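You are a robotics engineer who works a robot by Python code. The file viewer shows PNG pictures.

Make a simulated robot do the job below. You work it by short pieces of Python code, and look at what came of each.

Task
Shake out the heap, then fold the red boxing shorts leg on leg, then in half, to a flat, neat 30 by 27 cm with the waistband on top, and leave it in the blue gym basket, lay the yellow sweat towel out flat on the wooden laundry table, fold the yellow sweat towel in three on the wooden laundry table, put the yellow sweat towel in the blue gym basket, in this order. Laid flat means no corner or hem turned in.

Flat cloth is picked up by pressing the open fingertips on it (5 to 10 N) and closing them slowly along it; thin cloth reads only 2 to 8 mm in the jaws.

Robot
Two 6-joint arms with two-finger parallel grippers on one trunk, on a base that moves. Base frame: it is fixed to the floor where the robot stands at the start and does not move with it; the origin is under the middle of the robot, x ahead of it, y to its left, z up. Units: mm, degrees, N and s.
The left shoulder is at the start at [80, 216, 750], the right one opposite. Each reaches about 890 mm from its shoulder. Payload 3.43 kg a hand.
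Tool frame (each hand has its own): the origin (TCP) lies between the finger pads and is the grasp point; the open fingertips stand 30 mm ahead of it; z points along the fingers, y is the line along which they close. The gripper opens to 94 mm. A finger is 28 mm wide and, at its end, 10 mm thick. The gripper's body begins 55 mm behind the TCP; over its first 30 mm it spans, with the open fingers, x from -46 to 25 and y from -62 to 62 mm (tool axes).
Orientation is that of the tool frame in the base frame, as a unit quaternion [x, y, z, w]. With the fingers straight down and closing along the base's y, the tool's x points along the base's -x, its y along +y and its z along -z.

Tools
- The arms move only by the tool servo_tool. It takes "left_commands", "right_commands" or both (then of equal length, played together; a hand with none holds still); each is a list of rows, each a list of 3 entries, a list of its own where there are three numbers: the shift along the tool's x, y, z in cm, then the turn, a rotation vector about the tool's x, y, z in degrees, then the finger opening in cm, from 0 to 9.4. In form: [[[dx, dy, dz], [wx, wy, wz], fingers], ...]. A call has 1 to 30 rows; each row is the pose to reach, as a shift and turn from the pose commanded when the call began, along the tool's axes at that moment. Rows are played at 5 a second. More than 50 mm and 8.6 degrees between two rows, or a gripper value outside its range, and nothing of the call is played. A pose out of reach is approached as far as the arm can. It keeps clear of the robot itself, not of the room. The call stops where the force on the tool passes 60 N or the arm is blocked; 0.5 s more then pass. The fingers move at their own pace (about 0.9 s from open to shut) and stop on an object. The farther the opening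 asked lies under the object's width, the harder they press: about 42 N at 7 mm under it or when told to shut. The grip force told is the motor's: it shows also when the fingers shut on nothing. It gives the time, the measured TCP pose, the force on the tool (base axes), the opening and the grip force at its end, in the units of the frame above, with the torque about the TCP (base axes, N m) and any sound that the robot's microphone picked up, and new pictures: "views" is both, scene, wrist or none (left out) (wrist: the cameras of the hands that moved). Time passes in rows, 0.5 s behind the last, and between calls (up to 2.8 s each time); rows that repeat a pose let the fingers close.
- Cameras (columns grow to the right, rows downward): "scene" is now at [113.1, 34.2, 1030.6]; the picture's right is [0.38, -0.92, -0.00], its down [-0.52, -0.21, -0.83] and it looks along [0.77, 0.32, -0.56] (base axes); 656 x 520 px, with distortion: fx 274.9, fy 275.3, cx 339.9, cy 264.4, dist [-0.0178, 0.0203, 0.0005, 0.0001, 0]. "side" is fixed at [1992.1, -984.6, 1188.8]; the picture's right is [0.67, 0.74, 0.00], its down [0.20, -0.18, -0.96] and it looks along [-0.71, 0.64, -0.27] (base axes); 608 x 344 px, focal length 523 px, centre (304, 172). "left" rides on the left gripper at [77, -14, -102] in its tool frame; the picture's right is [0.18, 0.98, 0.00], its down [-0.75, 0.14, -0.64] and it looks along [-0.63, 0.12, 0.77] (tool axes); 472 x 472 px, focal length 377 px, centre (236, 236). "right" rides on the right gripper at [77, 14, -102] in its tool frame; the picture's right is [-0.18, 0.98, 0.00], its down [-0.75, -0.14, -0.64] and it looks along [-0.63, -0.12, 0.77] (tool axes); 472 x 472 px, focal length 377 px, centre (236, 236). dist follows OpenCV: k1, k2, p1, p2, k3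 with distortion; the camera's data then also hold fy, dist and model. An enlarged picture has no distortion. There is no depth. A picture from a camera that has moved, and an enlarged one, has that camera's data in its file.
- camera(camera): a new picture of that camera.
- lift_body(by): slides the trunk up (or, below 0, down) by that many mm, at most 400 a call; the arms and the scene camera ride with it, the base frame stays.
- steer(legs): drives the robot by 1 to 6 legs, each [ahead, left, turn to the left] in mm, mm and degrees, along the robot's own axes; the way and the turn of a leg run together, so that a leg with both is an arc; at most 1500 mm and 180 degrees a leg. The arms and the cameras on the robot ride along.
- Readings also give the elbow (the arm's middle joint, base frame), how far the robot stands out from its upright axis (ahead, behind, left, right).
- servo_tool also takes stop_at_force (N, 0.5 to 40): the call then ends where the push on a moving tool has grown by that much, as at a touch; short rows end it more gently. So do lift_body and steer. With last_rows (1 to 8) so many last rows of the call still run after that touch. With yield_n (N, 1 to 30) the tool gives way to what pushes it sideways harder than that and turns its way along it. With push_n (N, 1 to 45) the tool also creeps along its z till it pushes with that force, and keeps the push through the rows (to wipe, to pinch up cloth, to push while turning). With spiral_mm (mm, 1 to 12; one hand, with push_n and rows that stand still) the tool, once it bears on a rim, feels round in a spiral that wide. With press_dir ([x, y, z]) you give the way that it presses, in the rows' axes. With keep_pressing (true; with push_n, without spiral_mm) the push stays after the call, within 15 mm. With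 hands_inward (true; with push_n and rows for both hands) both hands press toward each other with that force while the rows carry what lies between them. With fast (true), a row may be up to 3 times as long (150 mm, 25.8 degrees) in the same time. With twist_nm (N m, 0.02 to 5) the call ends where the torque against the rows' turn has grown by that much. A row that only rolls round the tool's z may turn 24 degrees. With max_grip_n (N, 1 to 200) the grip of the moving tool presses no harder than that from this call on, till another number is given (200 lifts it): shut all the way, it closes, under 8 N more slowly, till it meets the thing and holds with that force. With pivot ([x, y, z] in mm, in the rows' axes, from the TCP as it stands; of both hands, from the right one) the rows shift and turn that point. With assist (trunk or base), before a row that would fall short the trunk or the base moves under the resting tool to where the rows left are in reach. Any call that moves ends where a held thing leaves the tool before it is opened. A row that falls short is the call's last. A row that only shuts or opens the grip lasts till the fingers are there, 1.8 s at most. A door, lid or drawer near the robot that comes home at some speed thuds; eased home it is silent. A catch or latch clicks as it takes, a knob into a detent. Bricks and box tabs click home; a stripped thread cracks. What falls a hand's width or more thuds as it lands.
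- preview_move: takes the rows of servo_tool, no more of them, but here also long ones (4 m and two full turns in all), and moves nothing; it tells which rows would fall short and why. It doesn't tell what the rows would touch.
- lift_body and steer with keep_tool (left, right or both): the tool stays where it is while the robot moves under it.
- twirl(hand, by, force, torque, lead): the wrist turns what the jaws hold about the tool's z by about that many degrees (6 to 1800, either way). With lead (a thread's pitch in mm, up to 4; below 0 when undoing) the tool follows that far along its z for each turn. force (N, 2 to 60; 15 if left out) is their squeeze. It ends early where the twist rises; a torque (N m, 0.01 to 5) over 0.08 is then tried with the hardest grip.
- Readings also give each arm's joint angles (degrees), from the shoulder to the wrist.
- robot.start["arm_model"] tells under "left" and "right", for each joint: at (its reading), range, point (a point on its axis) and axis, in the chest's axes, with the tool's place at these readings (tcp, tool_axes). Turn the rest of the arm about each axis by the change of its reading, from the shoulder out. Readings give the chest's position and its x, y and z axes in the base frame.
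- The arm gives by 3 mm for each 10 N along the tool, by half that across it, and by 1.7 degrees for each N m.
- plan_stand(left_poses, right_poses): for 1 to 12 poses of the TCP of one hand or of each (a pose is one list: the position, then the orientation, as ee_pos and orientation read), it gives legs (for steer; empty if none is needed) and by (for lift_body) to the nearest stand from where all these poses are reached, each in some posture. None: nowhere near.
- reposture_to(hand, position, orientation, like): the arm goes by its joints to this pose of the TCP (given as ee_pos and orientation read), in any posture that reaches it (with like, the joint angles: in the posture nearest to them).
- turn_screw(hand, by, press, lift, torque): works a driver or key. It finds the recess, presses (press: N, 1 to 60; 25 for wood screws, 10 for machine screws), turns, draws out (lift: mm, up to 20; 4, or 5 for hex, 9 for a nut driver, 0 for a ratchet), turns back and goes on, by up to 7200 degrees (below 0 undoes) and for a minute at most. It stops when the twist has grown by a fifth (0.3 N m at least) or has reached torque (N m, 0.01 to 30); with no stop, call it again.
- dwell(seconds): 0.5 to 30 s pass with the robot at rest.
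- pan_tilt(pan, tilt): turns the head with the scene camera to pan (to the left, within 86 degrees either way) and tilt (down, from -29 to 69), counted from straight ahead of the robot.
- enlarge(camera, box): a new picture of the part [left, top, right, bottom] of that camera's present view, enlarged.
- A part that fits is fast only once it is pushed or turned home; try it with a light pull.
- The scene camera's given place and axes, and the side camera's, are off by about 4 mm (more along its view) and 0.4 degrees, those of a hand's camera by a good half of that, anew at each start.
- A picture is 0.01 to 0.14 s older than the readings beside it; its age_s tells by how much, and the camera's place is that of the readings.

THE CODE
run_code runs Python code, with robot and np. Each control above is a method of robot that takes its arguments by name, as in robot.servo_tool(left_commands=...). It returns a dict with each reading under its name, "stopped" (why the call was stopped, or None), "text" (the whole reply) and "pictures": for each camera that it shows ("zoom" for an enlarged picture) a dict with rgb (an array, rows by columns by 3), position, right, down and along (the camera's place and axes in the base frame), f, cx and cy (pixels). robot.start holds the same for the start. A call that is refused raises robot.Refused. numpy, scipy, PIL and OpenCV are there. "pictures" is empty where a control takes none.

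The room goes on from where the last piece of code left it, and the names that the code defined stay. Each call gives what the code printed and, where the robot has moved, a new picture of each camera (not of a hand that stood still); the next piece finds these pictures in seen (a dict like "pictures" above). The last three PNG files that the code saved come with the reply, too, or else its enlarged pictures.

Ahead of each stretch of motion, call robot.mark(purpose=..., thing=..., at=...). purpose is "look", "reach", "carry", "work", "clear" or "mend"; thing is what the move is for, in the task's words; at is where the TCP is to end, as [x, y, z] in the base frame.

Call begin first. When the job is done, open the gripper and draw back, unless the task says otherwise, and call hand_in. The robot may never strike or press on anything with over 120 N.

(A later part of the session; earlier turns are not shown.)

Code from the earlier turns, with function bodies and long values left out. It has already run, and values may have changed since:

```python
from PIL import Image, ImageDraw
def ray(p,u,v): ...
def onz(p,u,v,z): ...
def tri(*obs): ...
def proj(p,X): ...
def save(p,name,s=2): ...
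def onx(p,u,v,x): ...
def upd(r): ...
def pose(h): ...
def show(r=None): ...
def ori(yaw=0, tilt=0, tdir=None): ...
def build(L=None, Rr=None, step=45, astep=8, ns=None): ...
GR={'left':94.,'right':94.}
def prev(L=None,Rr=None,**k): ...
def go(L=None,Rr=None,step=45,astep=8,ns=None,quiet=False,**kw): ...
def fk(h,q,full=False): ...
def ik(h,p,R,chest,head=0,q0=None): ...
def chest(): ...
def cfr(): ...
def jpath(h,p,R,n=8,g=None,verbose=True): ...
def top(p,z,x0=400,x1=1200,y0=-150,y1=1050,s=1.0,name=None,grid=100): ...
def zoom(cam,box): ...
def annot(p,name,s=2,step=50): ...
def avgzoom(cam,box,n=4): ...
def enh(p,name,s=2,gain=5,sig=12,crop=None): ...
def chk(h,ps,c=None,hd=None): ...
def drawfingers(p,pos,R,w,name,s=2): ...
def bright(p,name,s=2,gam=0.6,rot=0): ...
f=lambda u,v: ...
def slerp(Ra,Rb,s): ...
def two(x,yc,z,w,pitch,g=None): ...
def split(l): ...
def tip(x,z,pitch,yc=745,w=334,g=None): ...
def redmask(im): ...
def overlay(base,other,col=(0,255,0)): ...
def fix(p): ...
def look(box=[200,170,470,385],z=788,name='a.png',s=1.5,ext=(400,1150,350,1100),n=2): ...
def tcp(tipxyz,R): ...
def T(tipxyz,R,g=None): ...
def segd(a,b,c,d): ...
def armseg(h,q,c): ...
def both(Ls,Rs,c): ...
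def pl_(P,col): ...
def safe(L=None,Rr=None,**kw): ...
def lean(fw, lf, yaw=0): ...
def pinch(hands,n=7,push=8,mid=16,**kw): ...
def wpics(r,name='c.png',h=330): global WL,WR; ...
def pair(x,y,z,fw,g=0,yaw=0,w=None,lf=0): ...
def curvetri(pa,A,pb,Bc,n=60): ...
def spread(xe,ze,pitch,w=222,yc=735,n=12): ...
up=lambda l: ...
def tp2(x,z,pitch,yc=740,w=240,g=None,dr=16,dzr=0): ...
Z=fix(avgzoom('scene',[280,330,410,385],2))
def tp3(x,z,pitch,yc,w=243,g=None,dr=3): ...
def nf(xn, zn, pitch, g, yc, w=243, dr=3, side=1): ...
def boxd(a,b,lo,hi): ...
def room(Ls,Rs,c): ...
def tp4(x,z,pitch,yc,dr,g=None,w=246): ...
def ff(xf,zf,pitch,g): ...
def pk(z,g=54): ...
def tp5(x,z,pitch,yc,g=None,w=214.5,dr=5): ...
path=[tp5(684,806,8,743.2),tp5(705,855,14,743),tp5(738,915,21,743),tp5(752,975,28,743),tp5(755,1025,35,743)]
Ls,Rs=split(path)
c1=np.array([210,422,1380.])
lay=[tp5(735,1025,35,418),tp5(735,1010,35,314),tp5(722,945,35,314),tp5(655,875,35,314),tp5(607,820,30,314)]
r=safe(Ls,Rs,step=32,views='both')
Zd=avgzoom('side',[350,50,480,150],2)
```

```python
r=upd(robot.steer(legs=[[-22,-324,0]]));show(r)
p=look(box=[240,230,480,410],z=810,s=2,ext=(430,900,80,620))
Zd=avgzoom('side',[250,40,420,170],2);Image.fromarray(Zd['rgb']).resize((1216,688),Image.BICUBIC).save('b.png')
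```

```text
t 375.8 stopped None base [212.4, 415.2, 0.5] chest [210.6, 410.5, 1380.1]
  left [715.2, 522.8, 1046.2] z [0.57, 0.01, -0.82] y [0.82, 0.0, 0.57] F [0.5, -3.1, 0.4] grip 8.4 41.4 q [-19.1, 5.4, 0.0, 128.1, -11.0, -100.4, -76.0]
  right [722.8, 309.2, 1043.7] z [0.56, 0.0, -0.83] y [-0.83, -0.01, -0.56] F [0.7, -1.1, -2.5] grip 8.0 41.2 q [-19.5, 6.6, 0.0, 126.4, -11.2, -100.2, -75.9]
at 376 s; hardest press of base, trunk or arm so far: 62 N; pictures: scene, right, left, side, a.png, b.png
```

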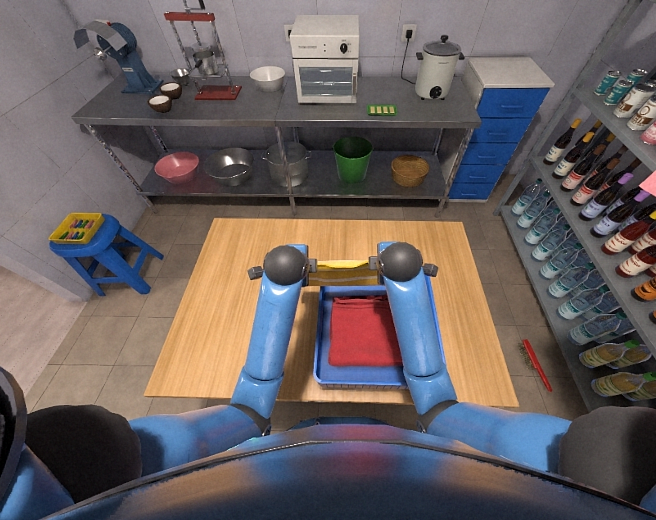

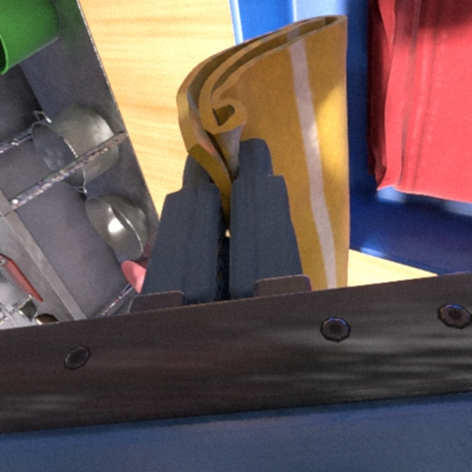

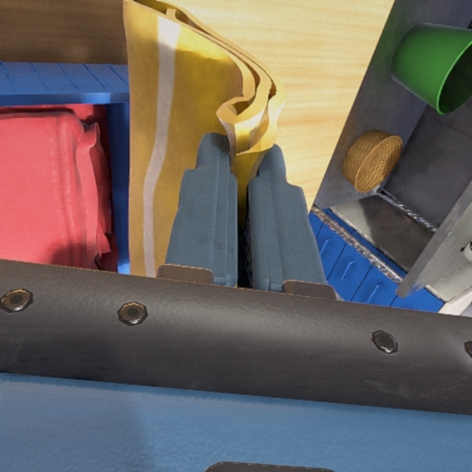

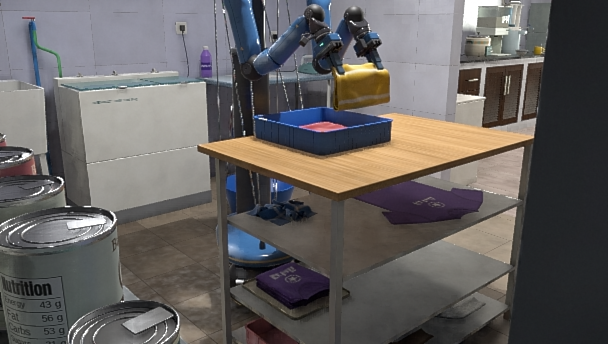

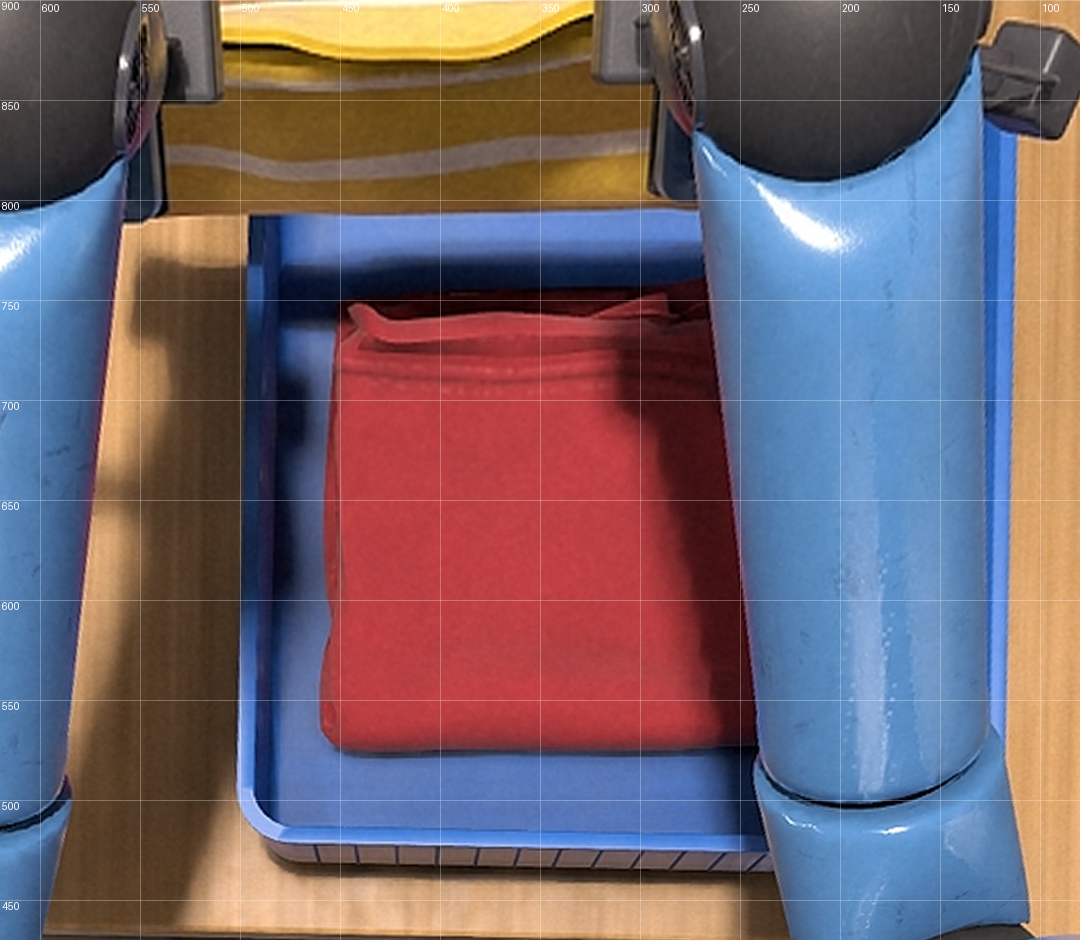

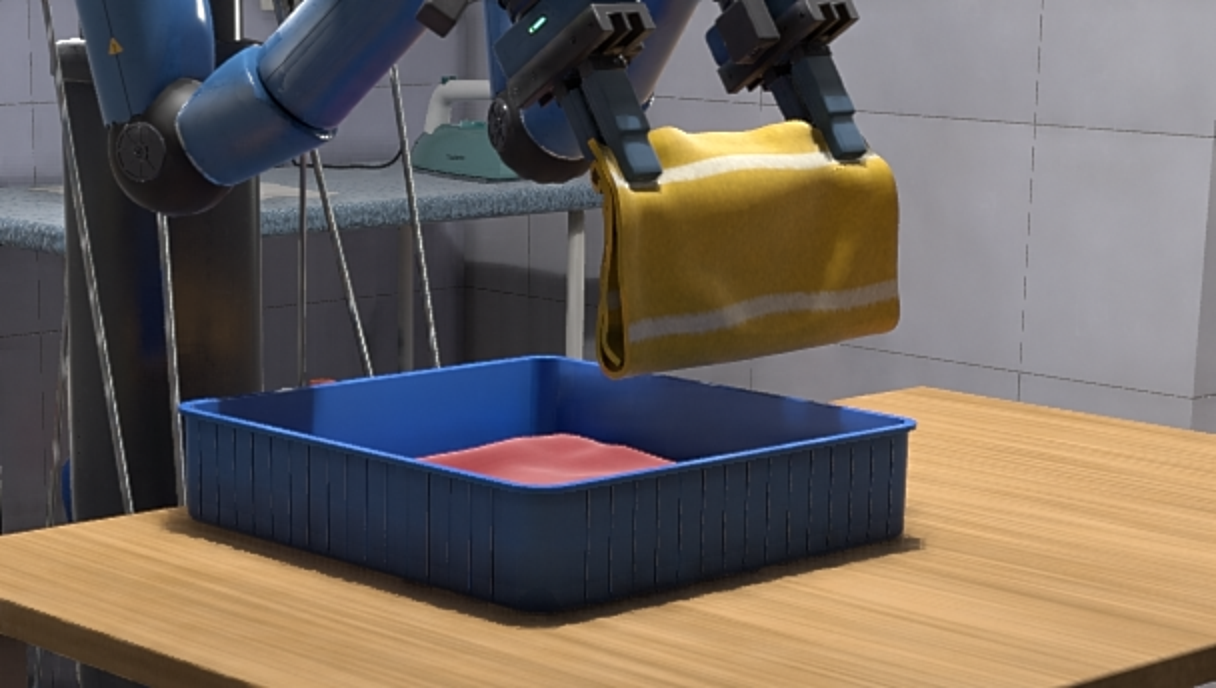

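```python
def tp6(x,z,pitch,yc=314,g=None): return tp3(x,z,pitch,yc,214,g,5)
path=[tp6(730,1020,35,360),tp6(726,1005,35,318),tp6(722,975,35),tp6(712,942,35),tp6(690,912,36),tp6(655,874,37),tp6(622,842,35),tp6(604,826,30)]
Ls,Rs=split(path)
robot.mark(purpose='carry',thing='folded yellow sweat towel into the blue gym basket',at=[int(v) for v in Ls[-1][0]])
r=safe(Ls,Rs,step=24,views='both')
wpics(r);p=look(box=[300,260,460,400],z=820,s=2,ext=(430,900,80,560))
```

```text
t 380.7 stopped None base [212.4, 415.2, 0.5] chest [211.3, 413.8, 1380.1]
  left [589.1, 422.8, 852.0] z [0.5, -0.01, -0.86] y [0.86, 0.0, 0.5] F [1.7, -1.5, 1.1] grip 8.4 41.0 q [-46.7, -11.4, 0.0, 110.2, -21.7, -77.6, -42.9]
  right [594.0, 209.2, 852.3] z [0.5, -0.0, -0.86] y [-0.86, -0.0, -0.5] F [1.3, -0.2, -2.0] grip 8.0 40.9 q [-2.9, -25.1, 0.0, 120.6, -1.8, -65.3, -86.6]
at 381 s; hardest press of base, trunk or arm so far: 62 N; pictures: scene, right, left, side, c.png, a.png
```

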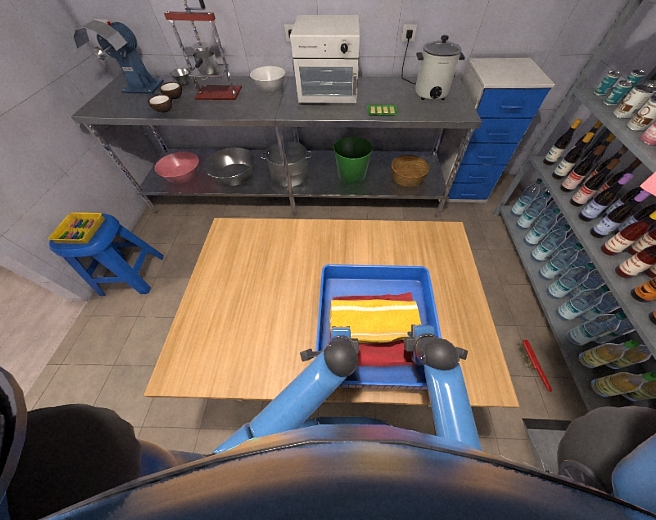

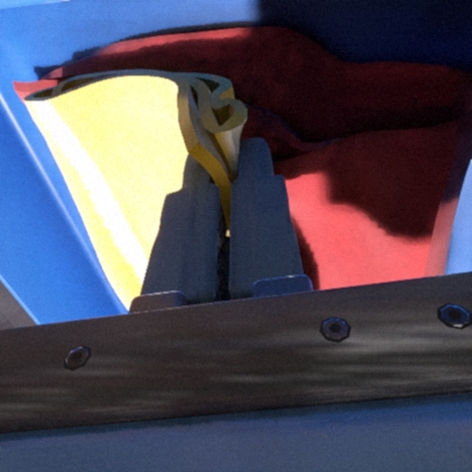

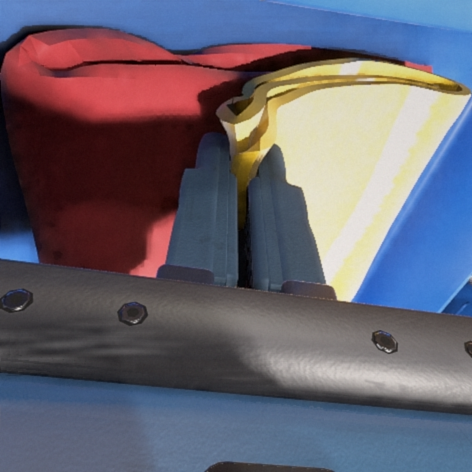

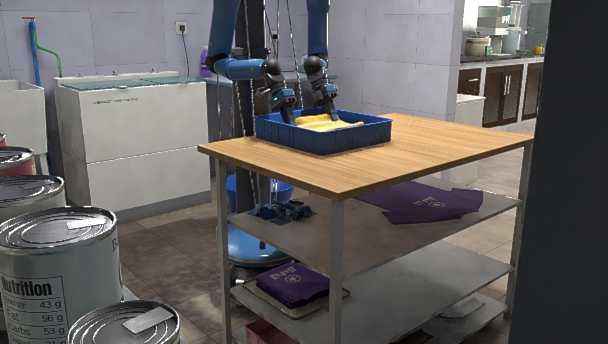

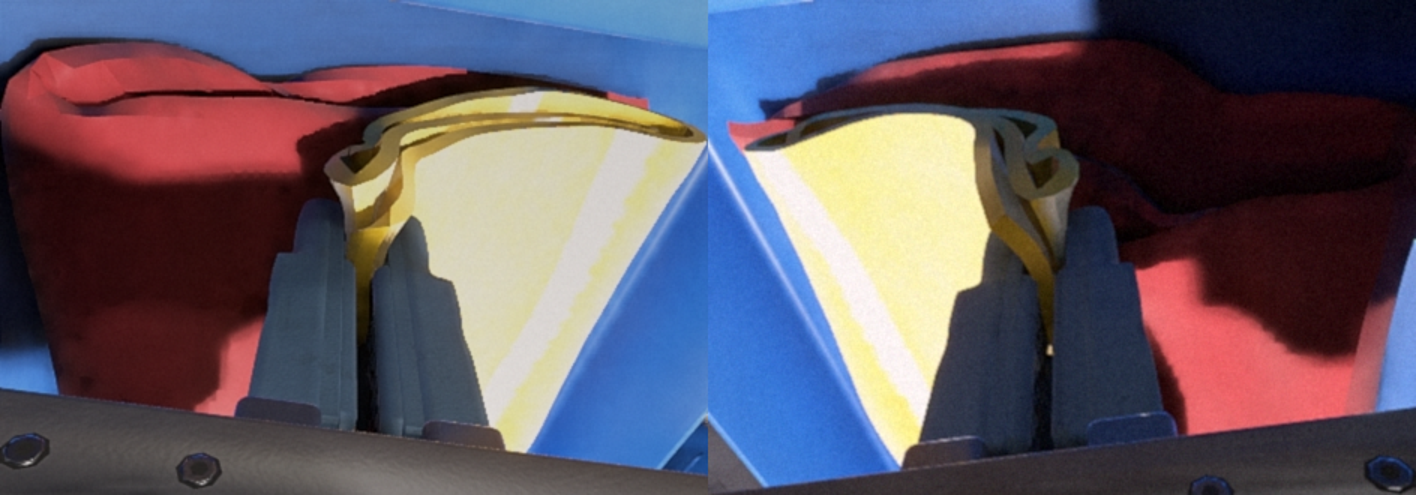

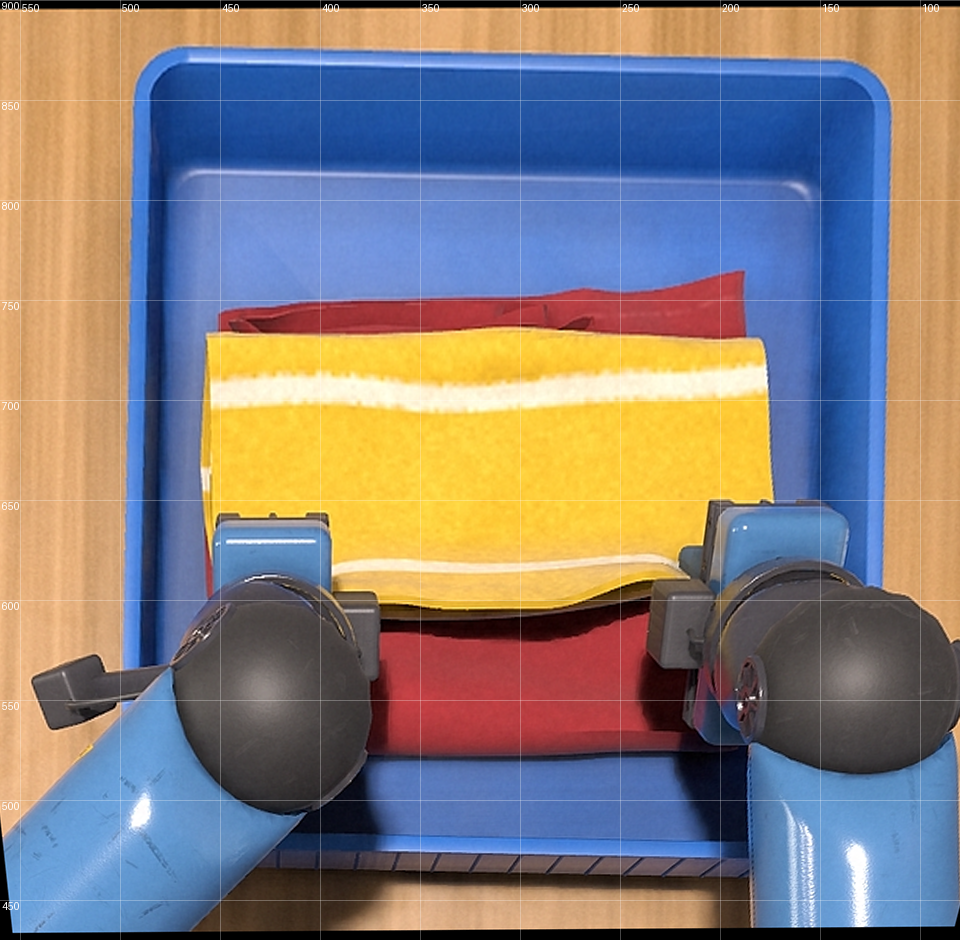

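```python
def f6(xf,zf,pitch,g): return nf(xf,zf,pitch,g,315,214,5,-1)
path=[f6(607,829,18,22),f6(607,828,5,46),f6(606,827,-3,72)]
Ls,Rs=split(path)
robot.mark(purpose='clear',thing='folded yellow sweat towel',at=[int(v) for v in Ls[-1][0]])
r=safe(Ls,Rs,ns=[2,2,2],views='both')
wpics(r);p=look(box=[300,260,460,400],z=820,s=2,ext=(430,900,80,560))
```

```text
t 382.4 stopped None base [212.4, 415.2, 0.5] chest [211.6, 413.8, 1380.1]
  left [572.2, 421.9, 858.2] z [-0.06, 0.0, -1.0] y [1.0, 0.01, -0.06] F [0.3, -1.6, 0.5] grip 71.6 0.0 q [-35.7, 0.9, 0.0, 103.8, 1.8, -107.2, -53.8]
  right [577.1, 207.7, 859.2] z [-0.06, -0.0, -1.0] y [-1.0, 0.0, 0.06] F [0.6, -0.8, -3.5] grip 71.6 0.0 q [-1.6, -8.8, 0.0, 114.0, 0.0, -108.7, -88.2]
at 382 s; hardest press of base, trunk or arm so far: 62 N; pictures: scene, right, left, side, c.png, a.png
```

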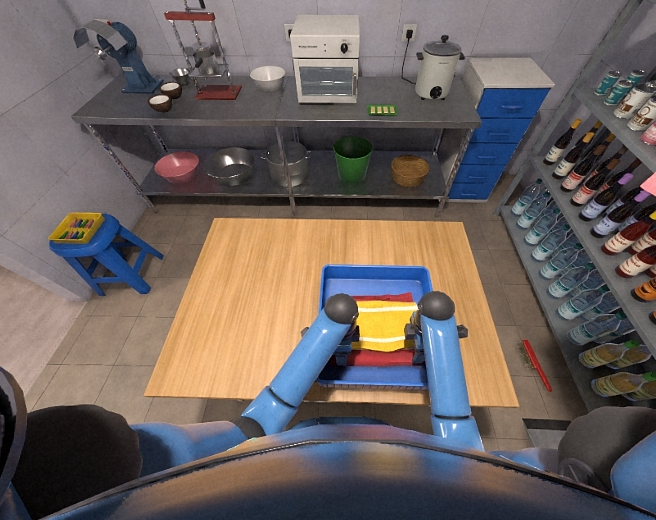

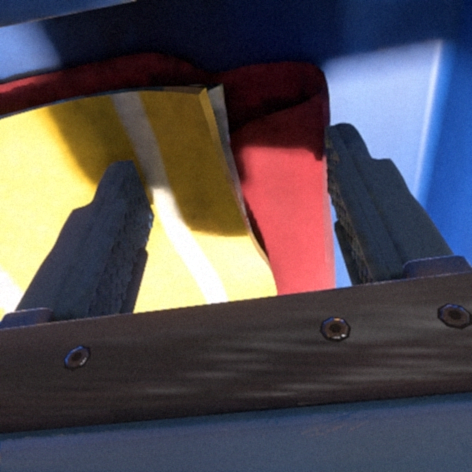

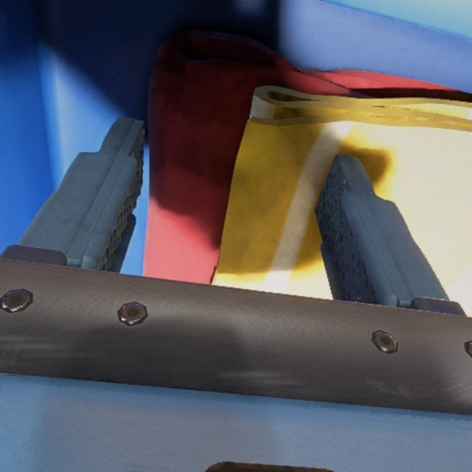

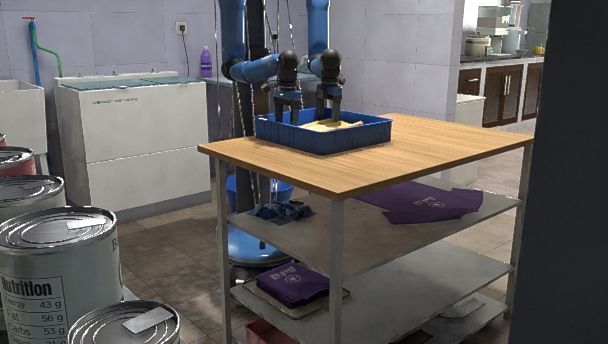

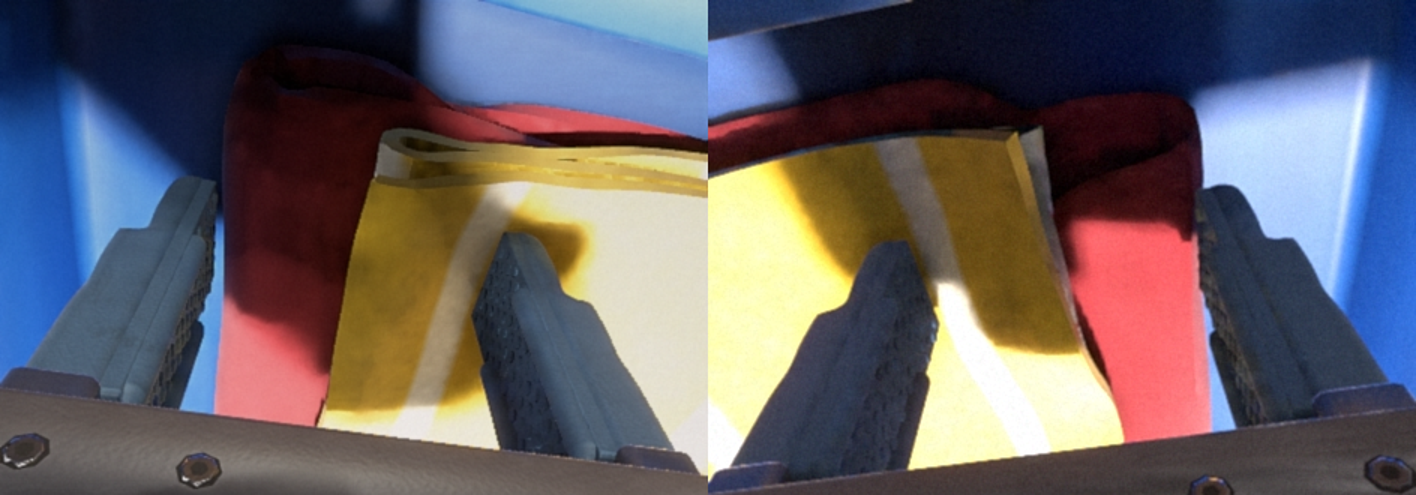

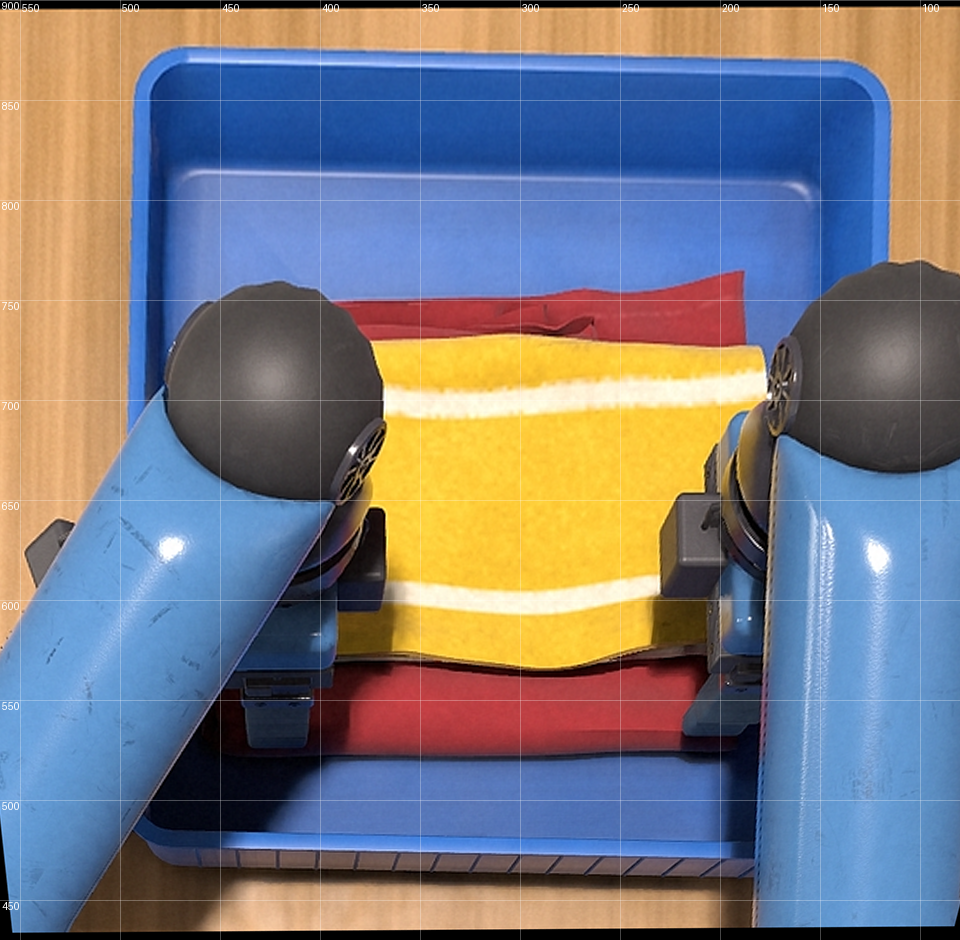

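```python
L1=[([572,422,900],ori(-90,5,0),76),([575,440,960],ori(-90,16,0),85),([565,600,1010],ori(-90,28,0),90)]
R1=[([577,208,900],ori(90,5,0),76),([578,196,960],ori(90,16,0),85),([590,95,1010],ori(90,28,0),90)]
robot.mark(purpose='clear',thing='blue gym basket',at=[565,600,1010])
r=safe(L1,R1,step=36,views='both')
p=look(box=[300,250,460,400],z=828,s=2.2,ext=(430,900,80,560),n=4)
Zd=avgzoom('side',[245,95,405,165],3);Image.fromarray(Zd['rgb']).resize((1216,688),Image.BICUBIC).save('b.png')
Z=avgzoom('scene',[310,270,450,385],4);Image.fromarray(Z['rgb']).resize((1312,1042),Image.BICUBIC).save('c.png')
```

```text
Traceback (most recent call last):
  File "code124", line 4, in <module>
    r=safe(L1,R1,step=36,views='both')
  File "code38", line 10, in safe
    if not t.startswith('every'): raise RuntimeError(t)
                                  ^^^^^^^^^^^^^^^^^^^^^
RuntimeError: left hand would fall short: row 9 (row 9: joint 3 at its end (1 is at the shoulder); short by 15.0 mm and 1.0 degrees; the last pose is in reach with the trunk moved by 50.0 mm; with assist the robot looks for a place from which the rows are in reach)
at 382 s; hardest press of base, trunk or arm so far: 62 N; pictures: scene, side
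```

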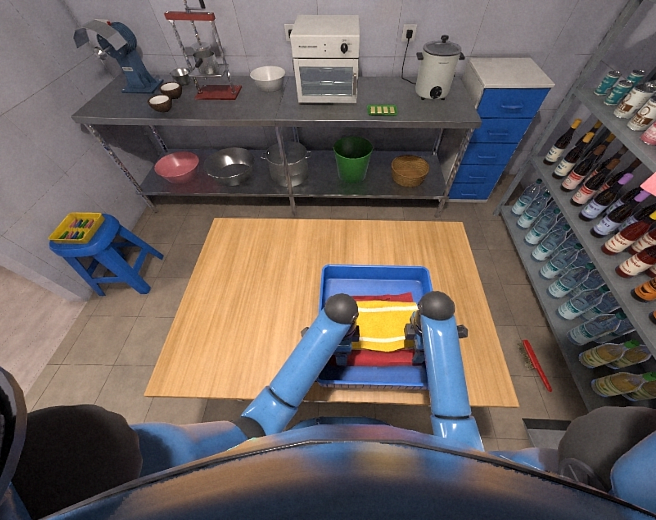

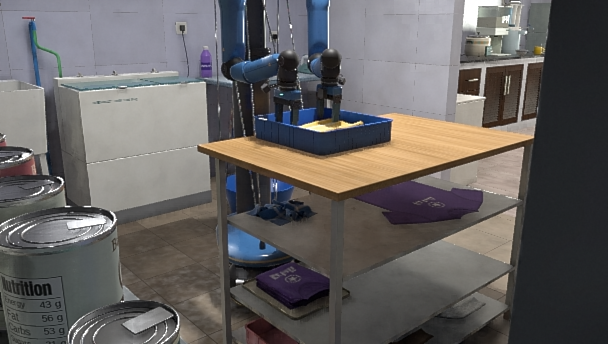

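```python
L1=[([572,422,900],ori(-90,5,0),76),([577,440,955],ori(-90,15,0),85),([590,610,985],ori(-90,22,0),90)]
R1=[([577,208,900],ori(90,5,0),76),([580,196,955],ori(90,15,0),85),([590,70,985],ori(90,22,0),90)]
robot.mark(purpose='clear',thing='blue gym basket',at=[590,610,985])
r=safe(L1,R1,step=36,views='both')
p=look(box=[300,250,460,400],z=828,s=2.2,ext=(430,900,80,560),n=4)
Zd=avgzoom('side',[245,95,405,165],3);Image.fromarray(Zd['rgb']).resize((1216,688),Image.BICUBIC).save('b.png')
Z=avgzoom('scene',[310,270,450,385],4);Image.fromarray(Z['rgb']).resize((1312,1042),Image.BICUBIC).save('c.png')
```

```text
t 384.8 stopped None base [212.4, 415.2, 0.5] chest [211.3, 413.6, 1380.1]
  left [590.3, 609.9, 985.6] z [0.37, -0.0, -0.93] y [0.93, -0.01, 0.37] F [2.9, -1.6, 0.2] grip 88.8 0.0 q [-5.3, -14.5, 0.0, 140.3, -1.9, -104.0, -86.4]
  right [589.1, 69.7, 984.6] z [0.37, 0.0, -0.93] y [-0.93, -0.0, -0.37] F [-0.7, -0.3, -0.6] grip 89.6 0.0 q [30.6, -9.4, 0.0, 135.7, 11.4, -106.8, -115.3]
at 385 s; hardest press of base, trunk or arm so far: 62 N; pictures: scene, right, left, side, a.png, b.png, c.png
```

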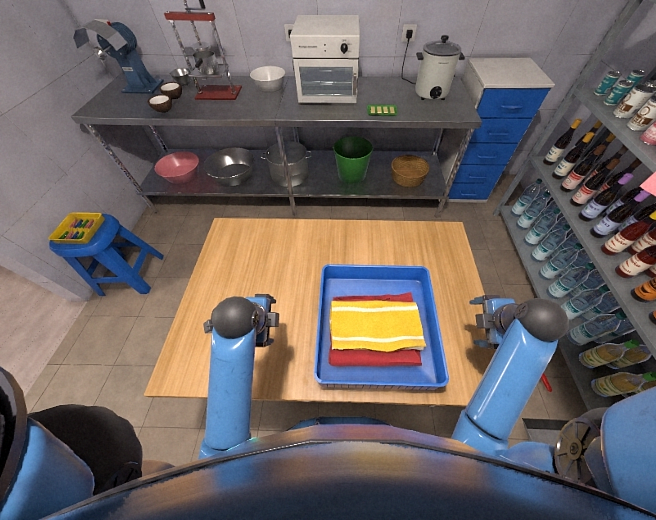

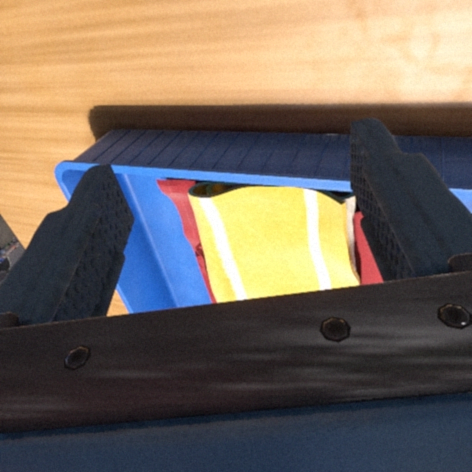

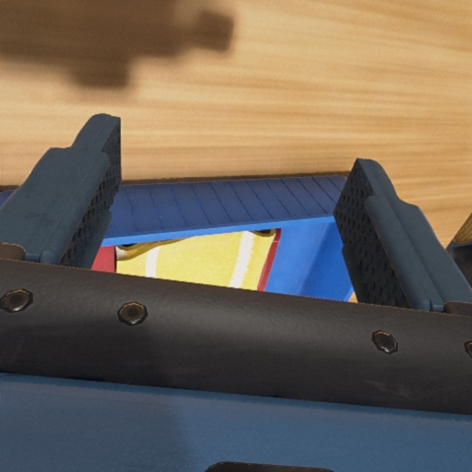

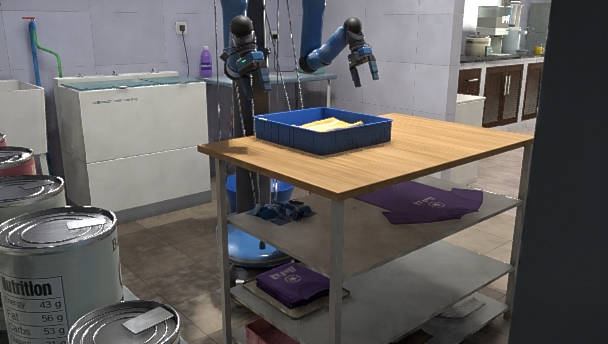

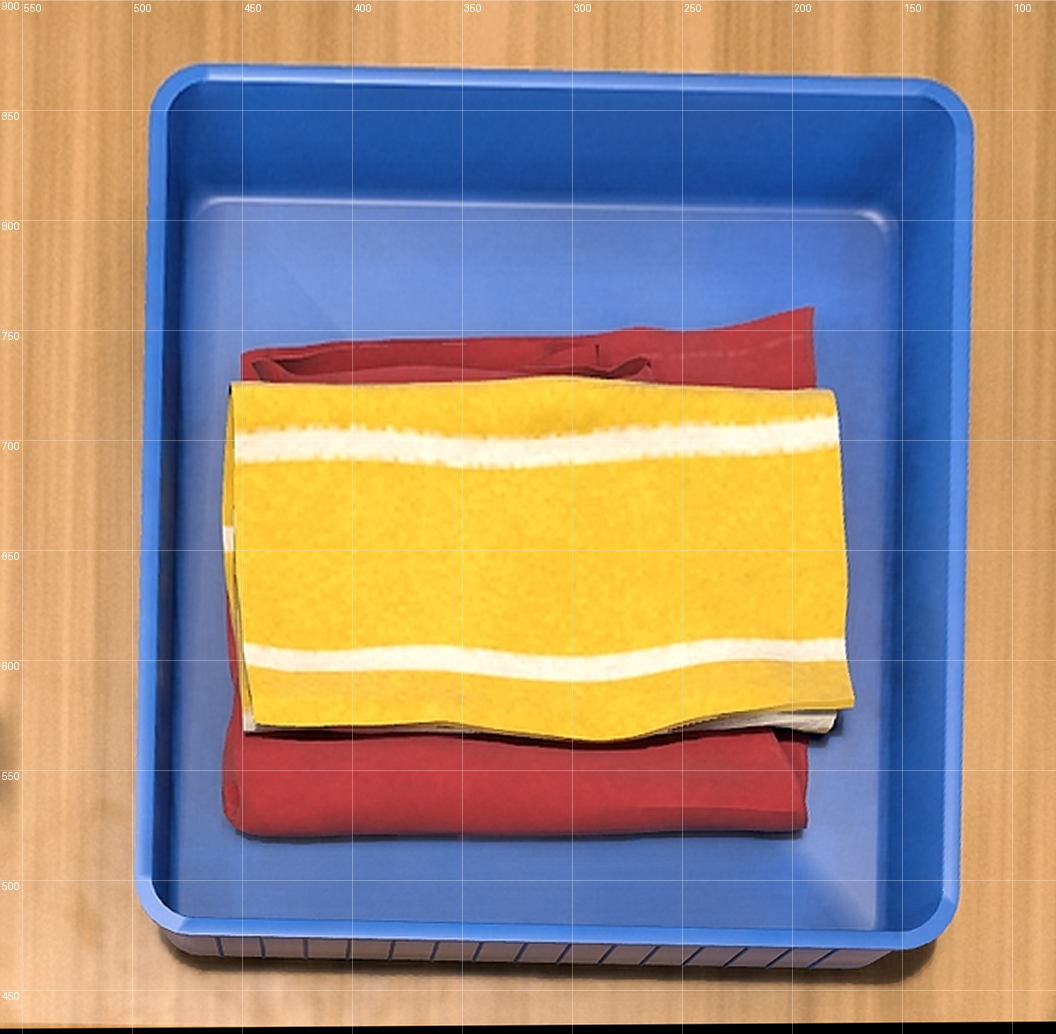

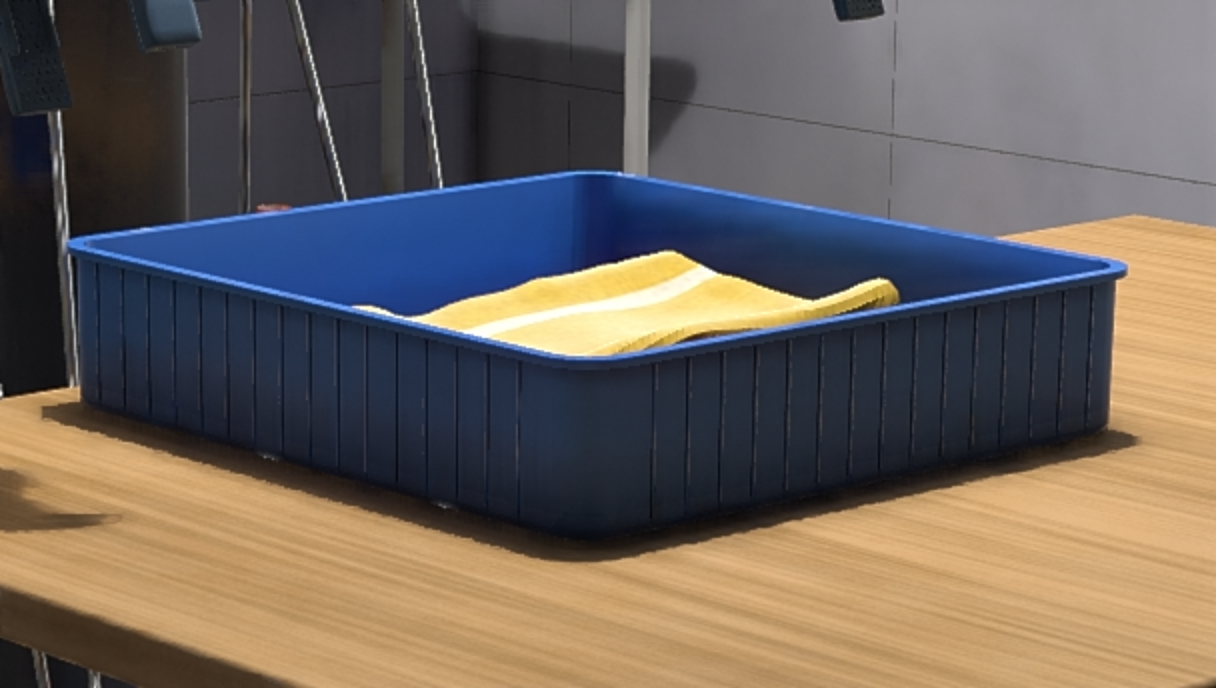

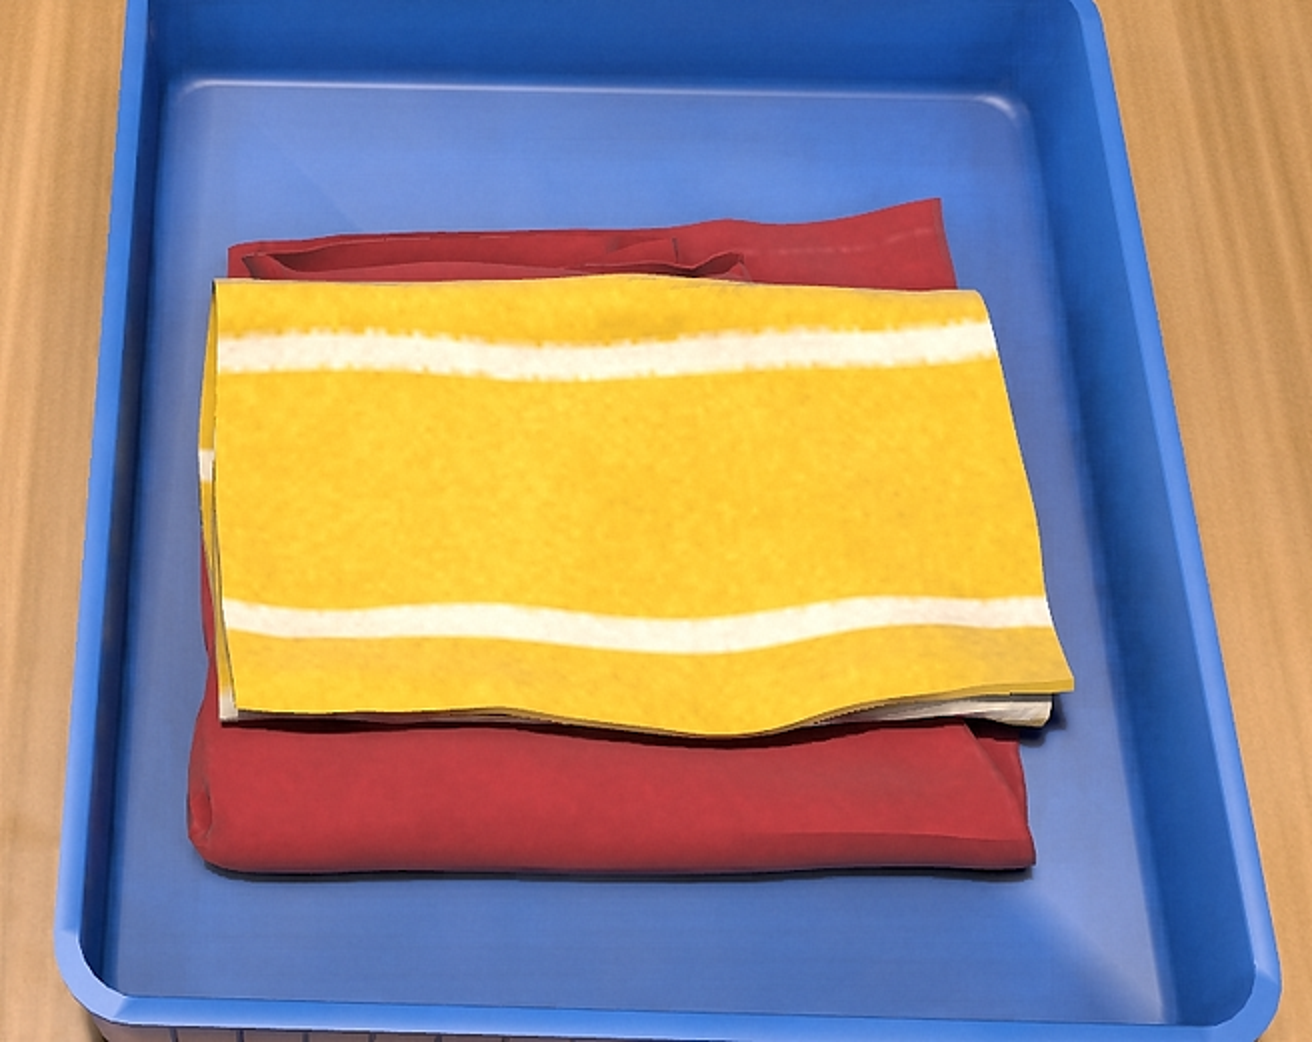

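Request:
hand_in()

```text
Handed in.
```

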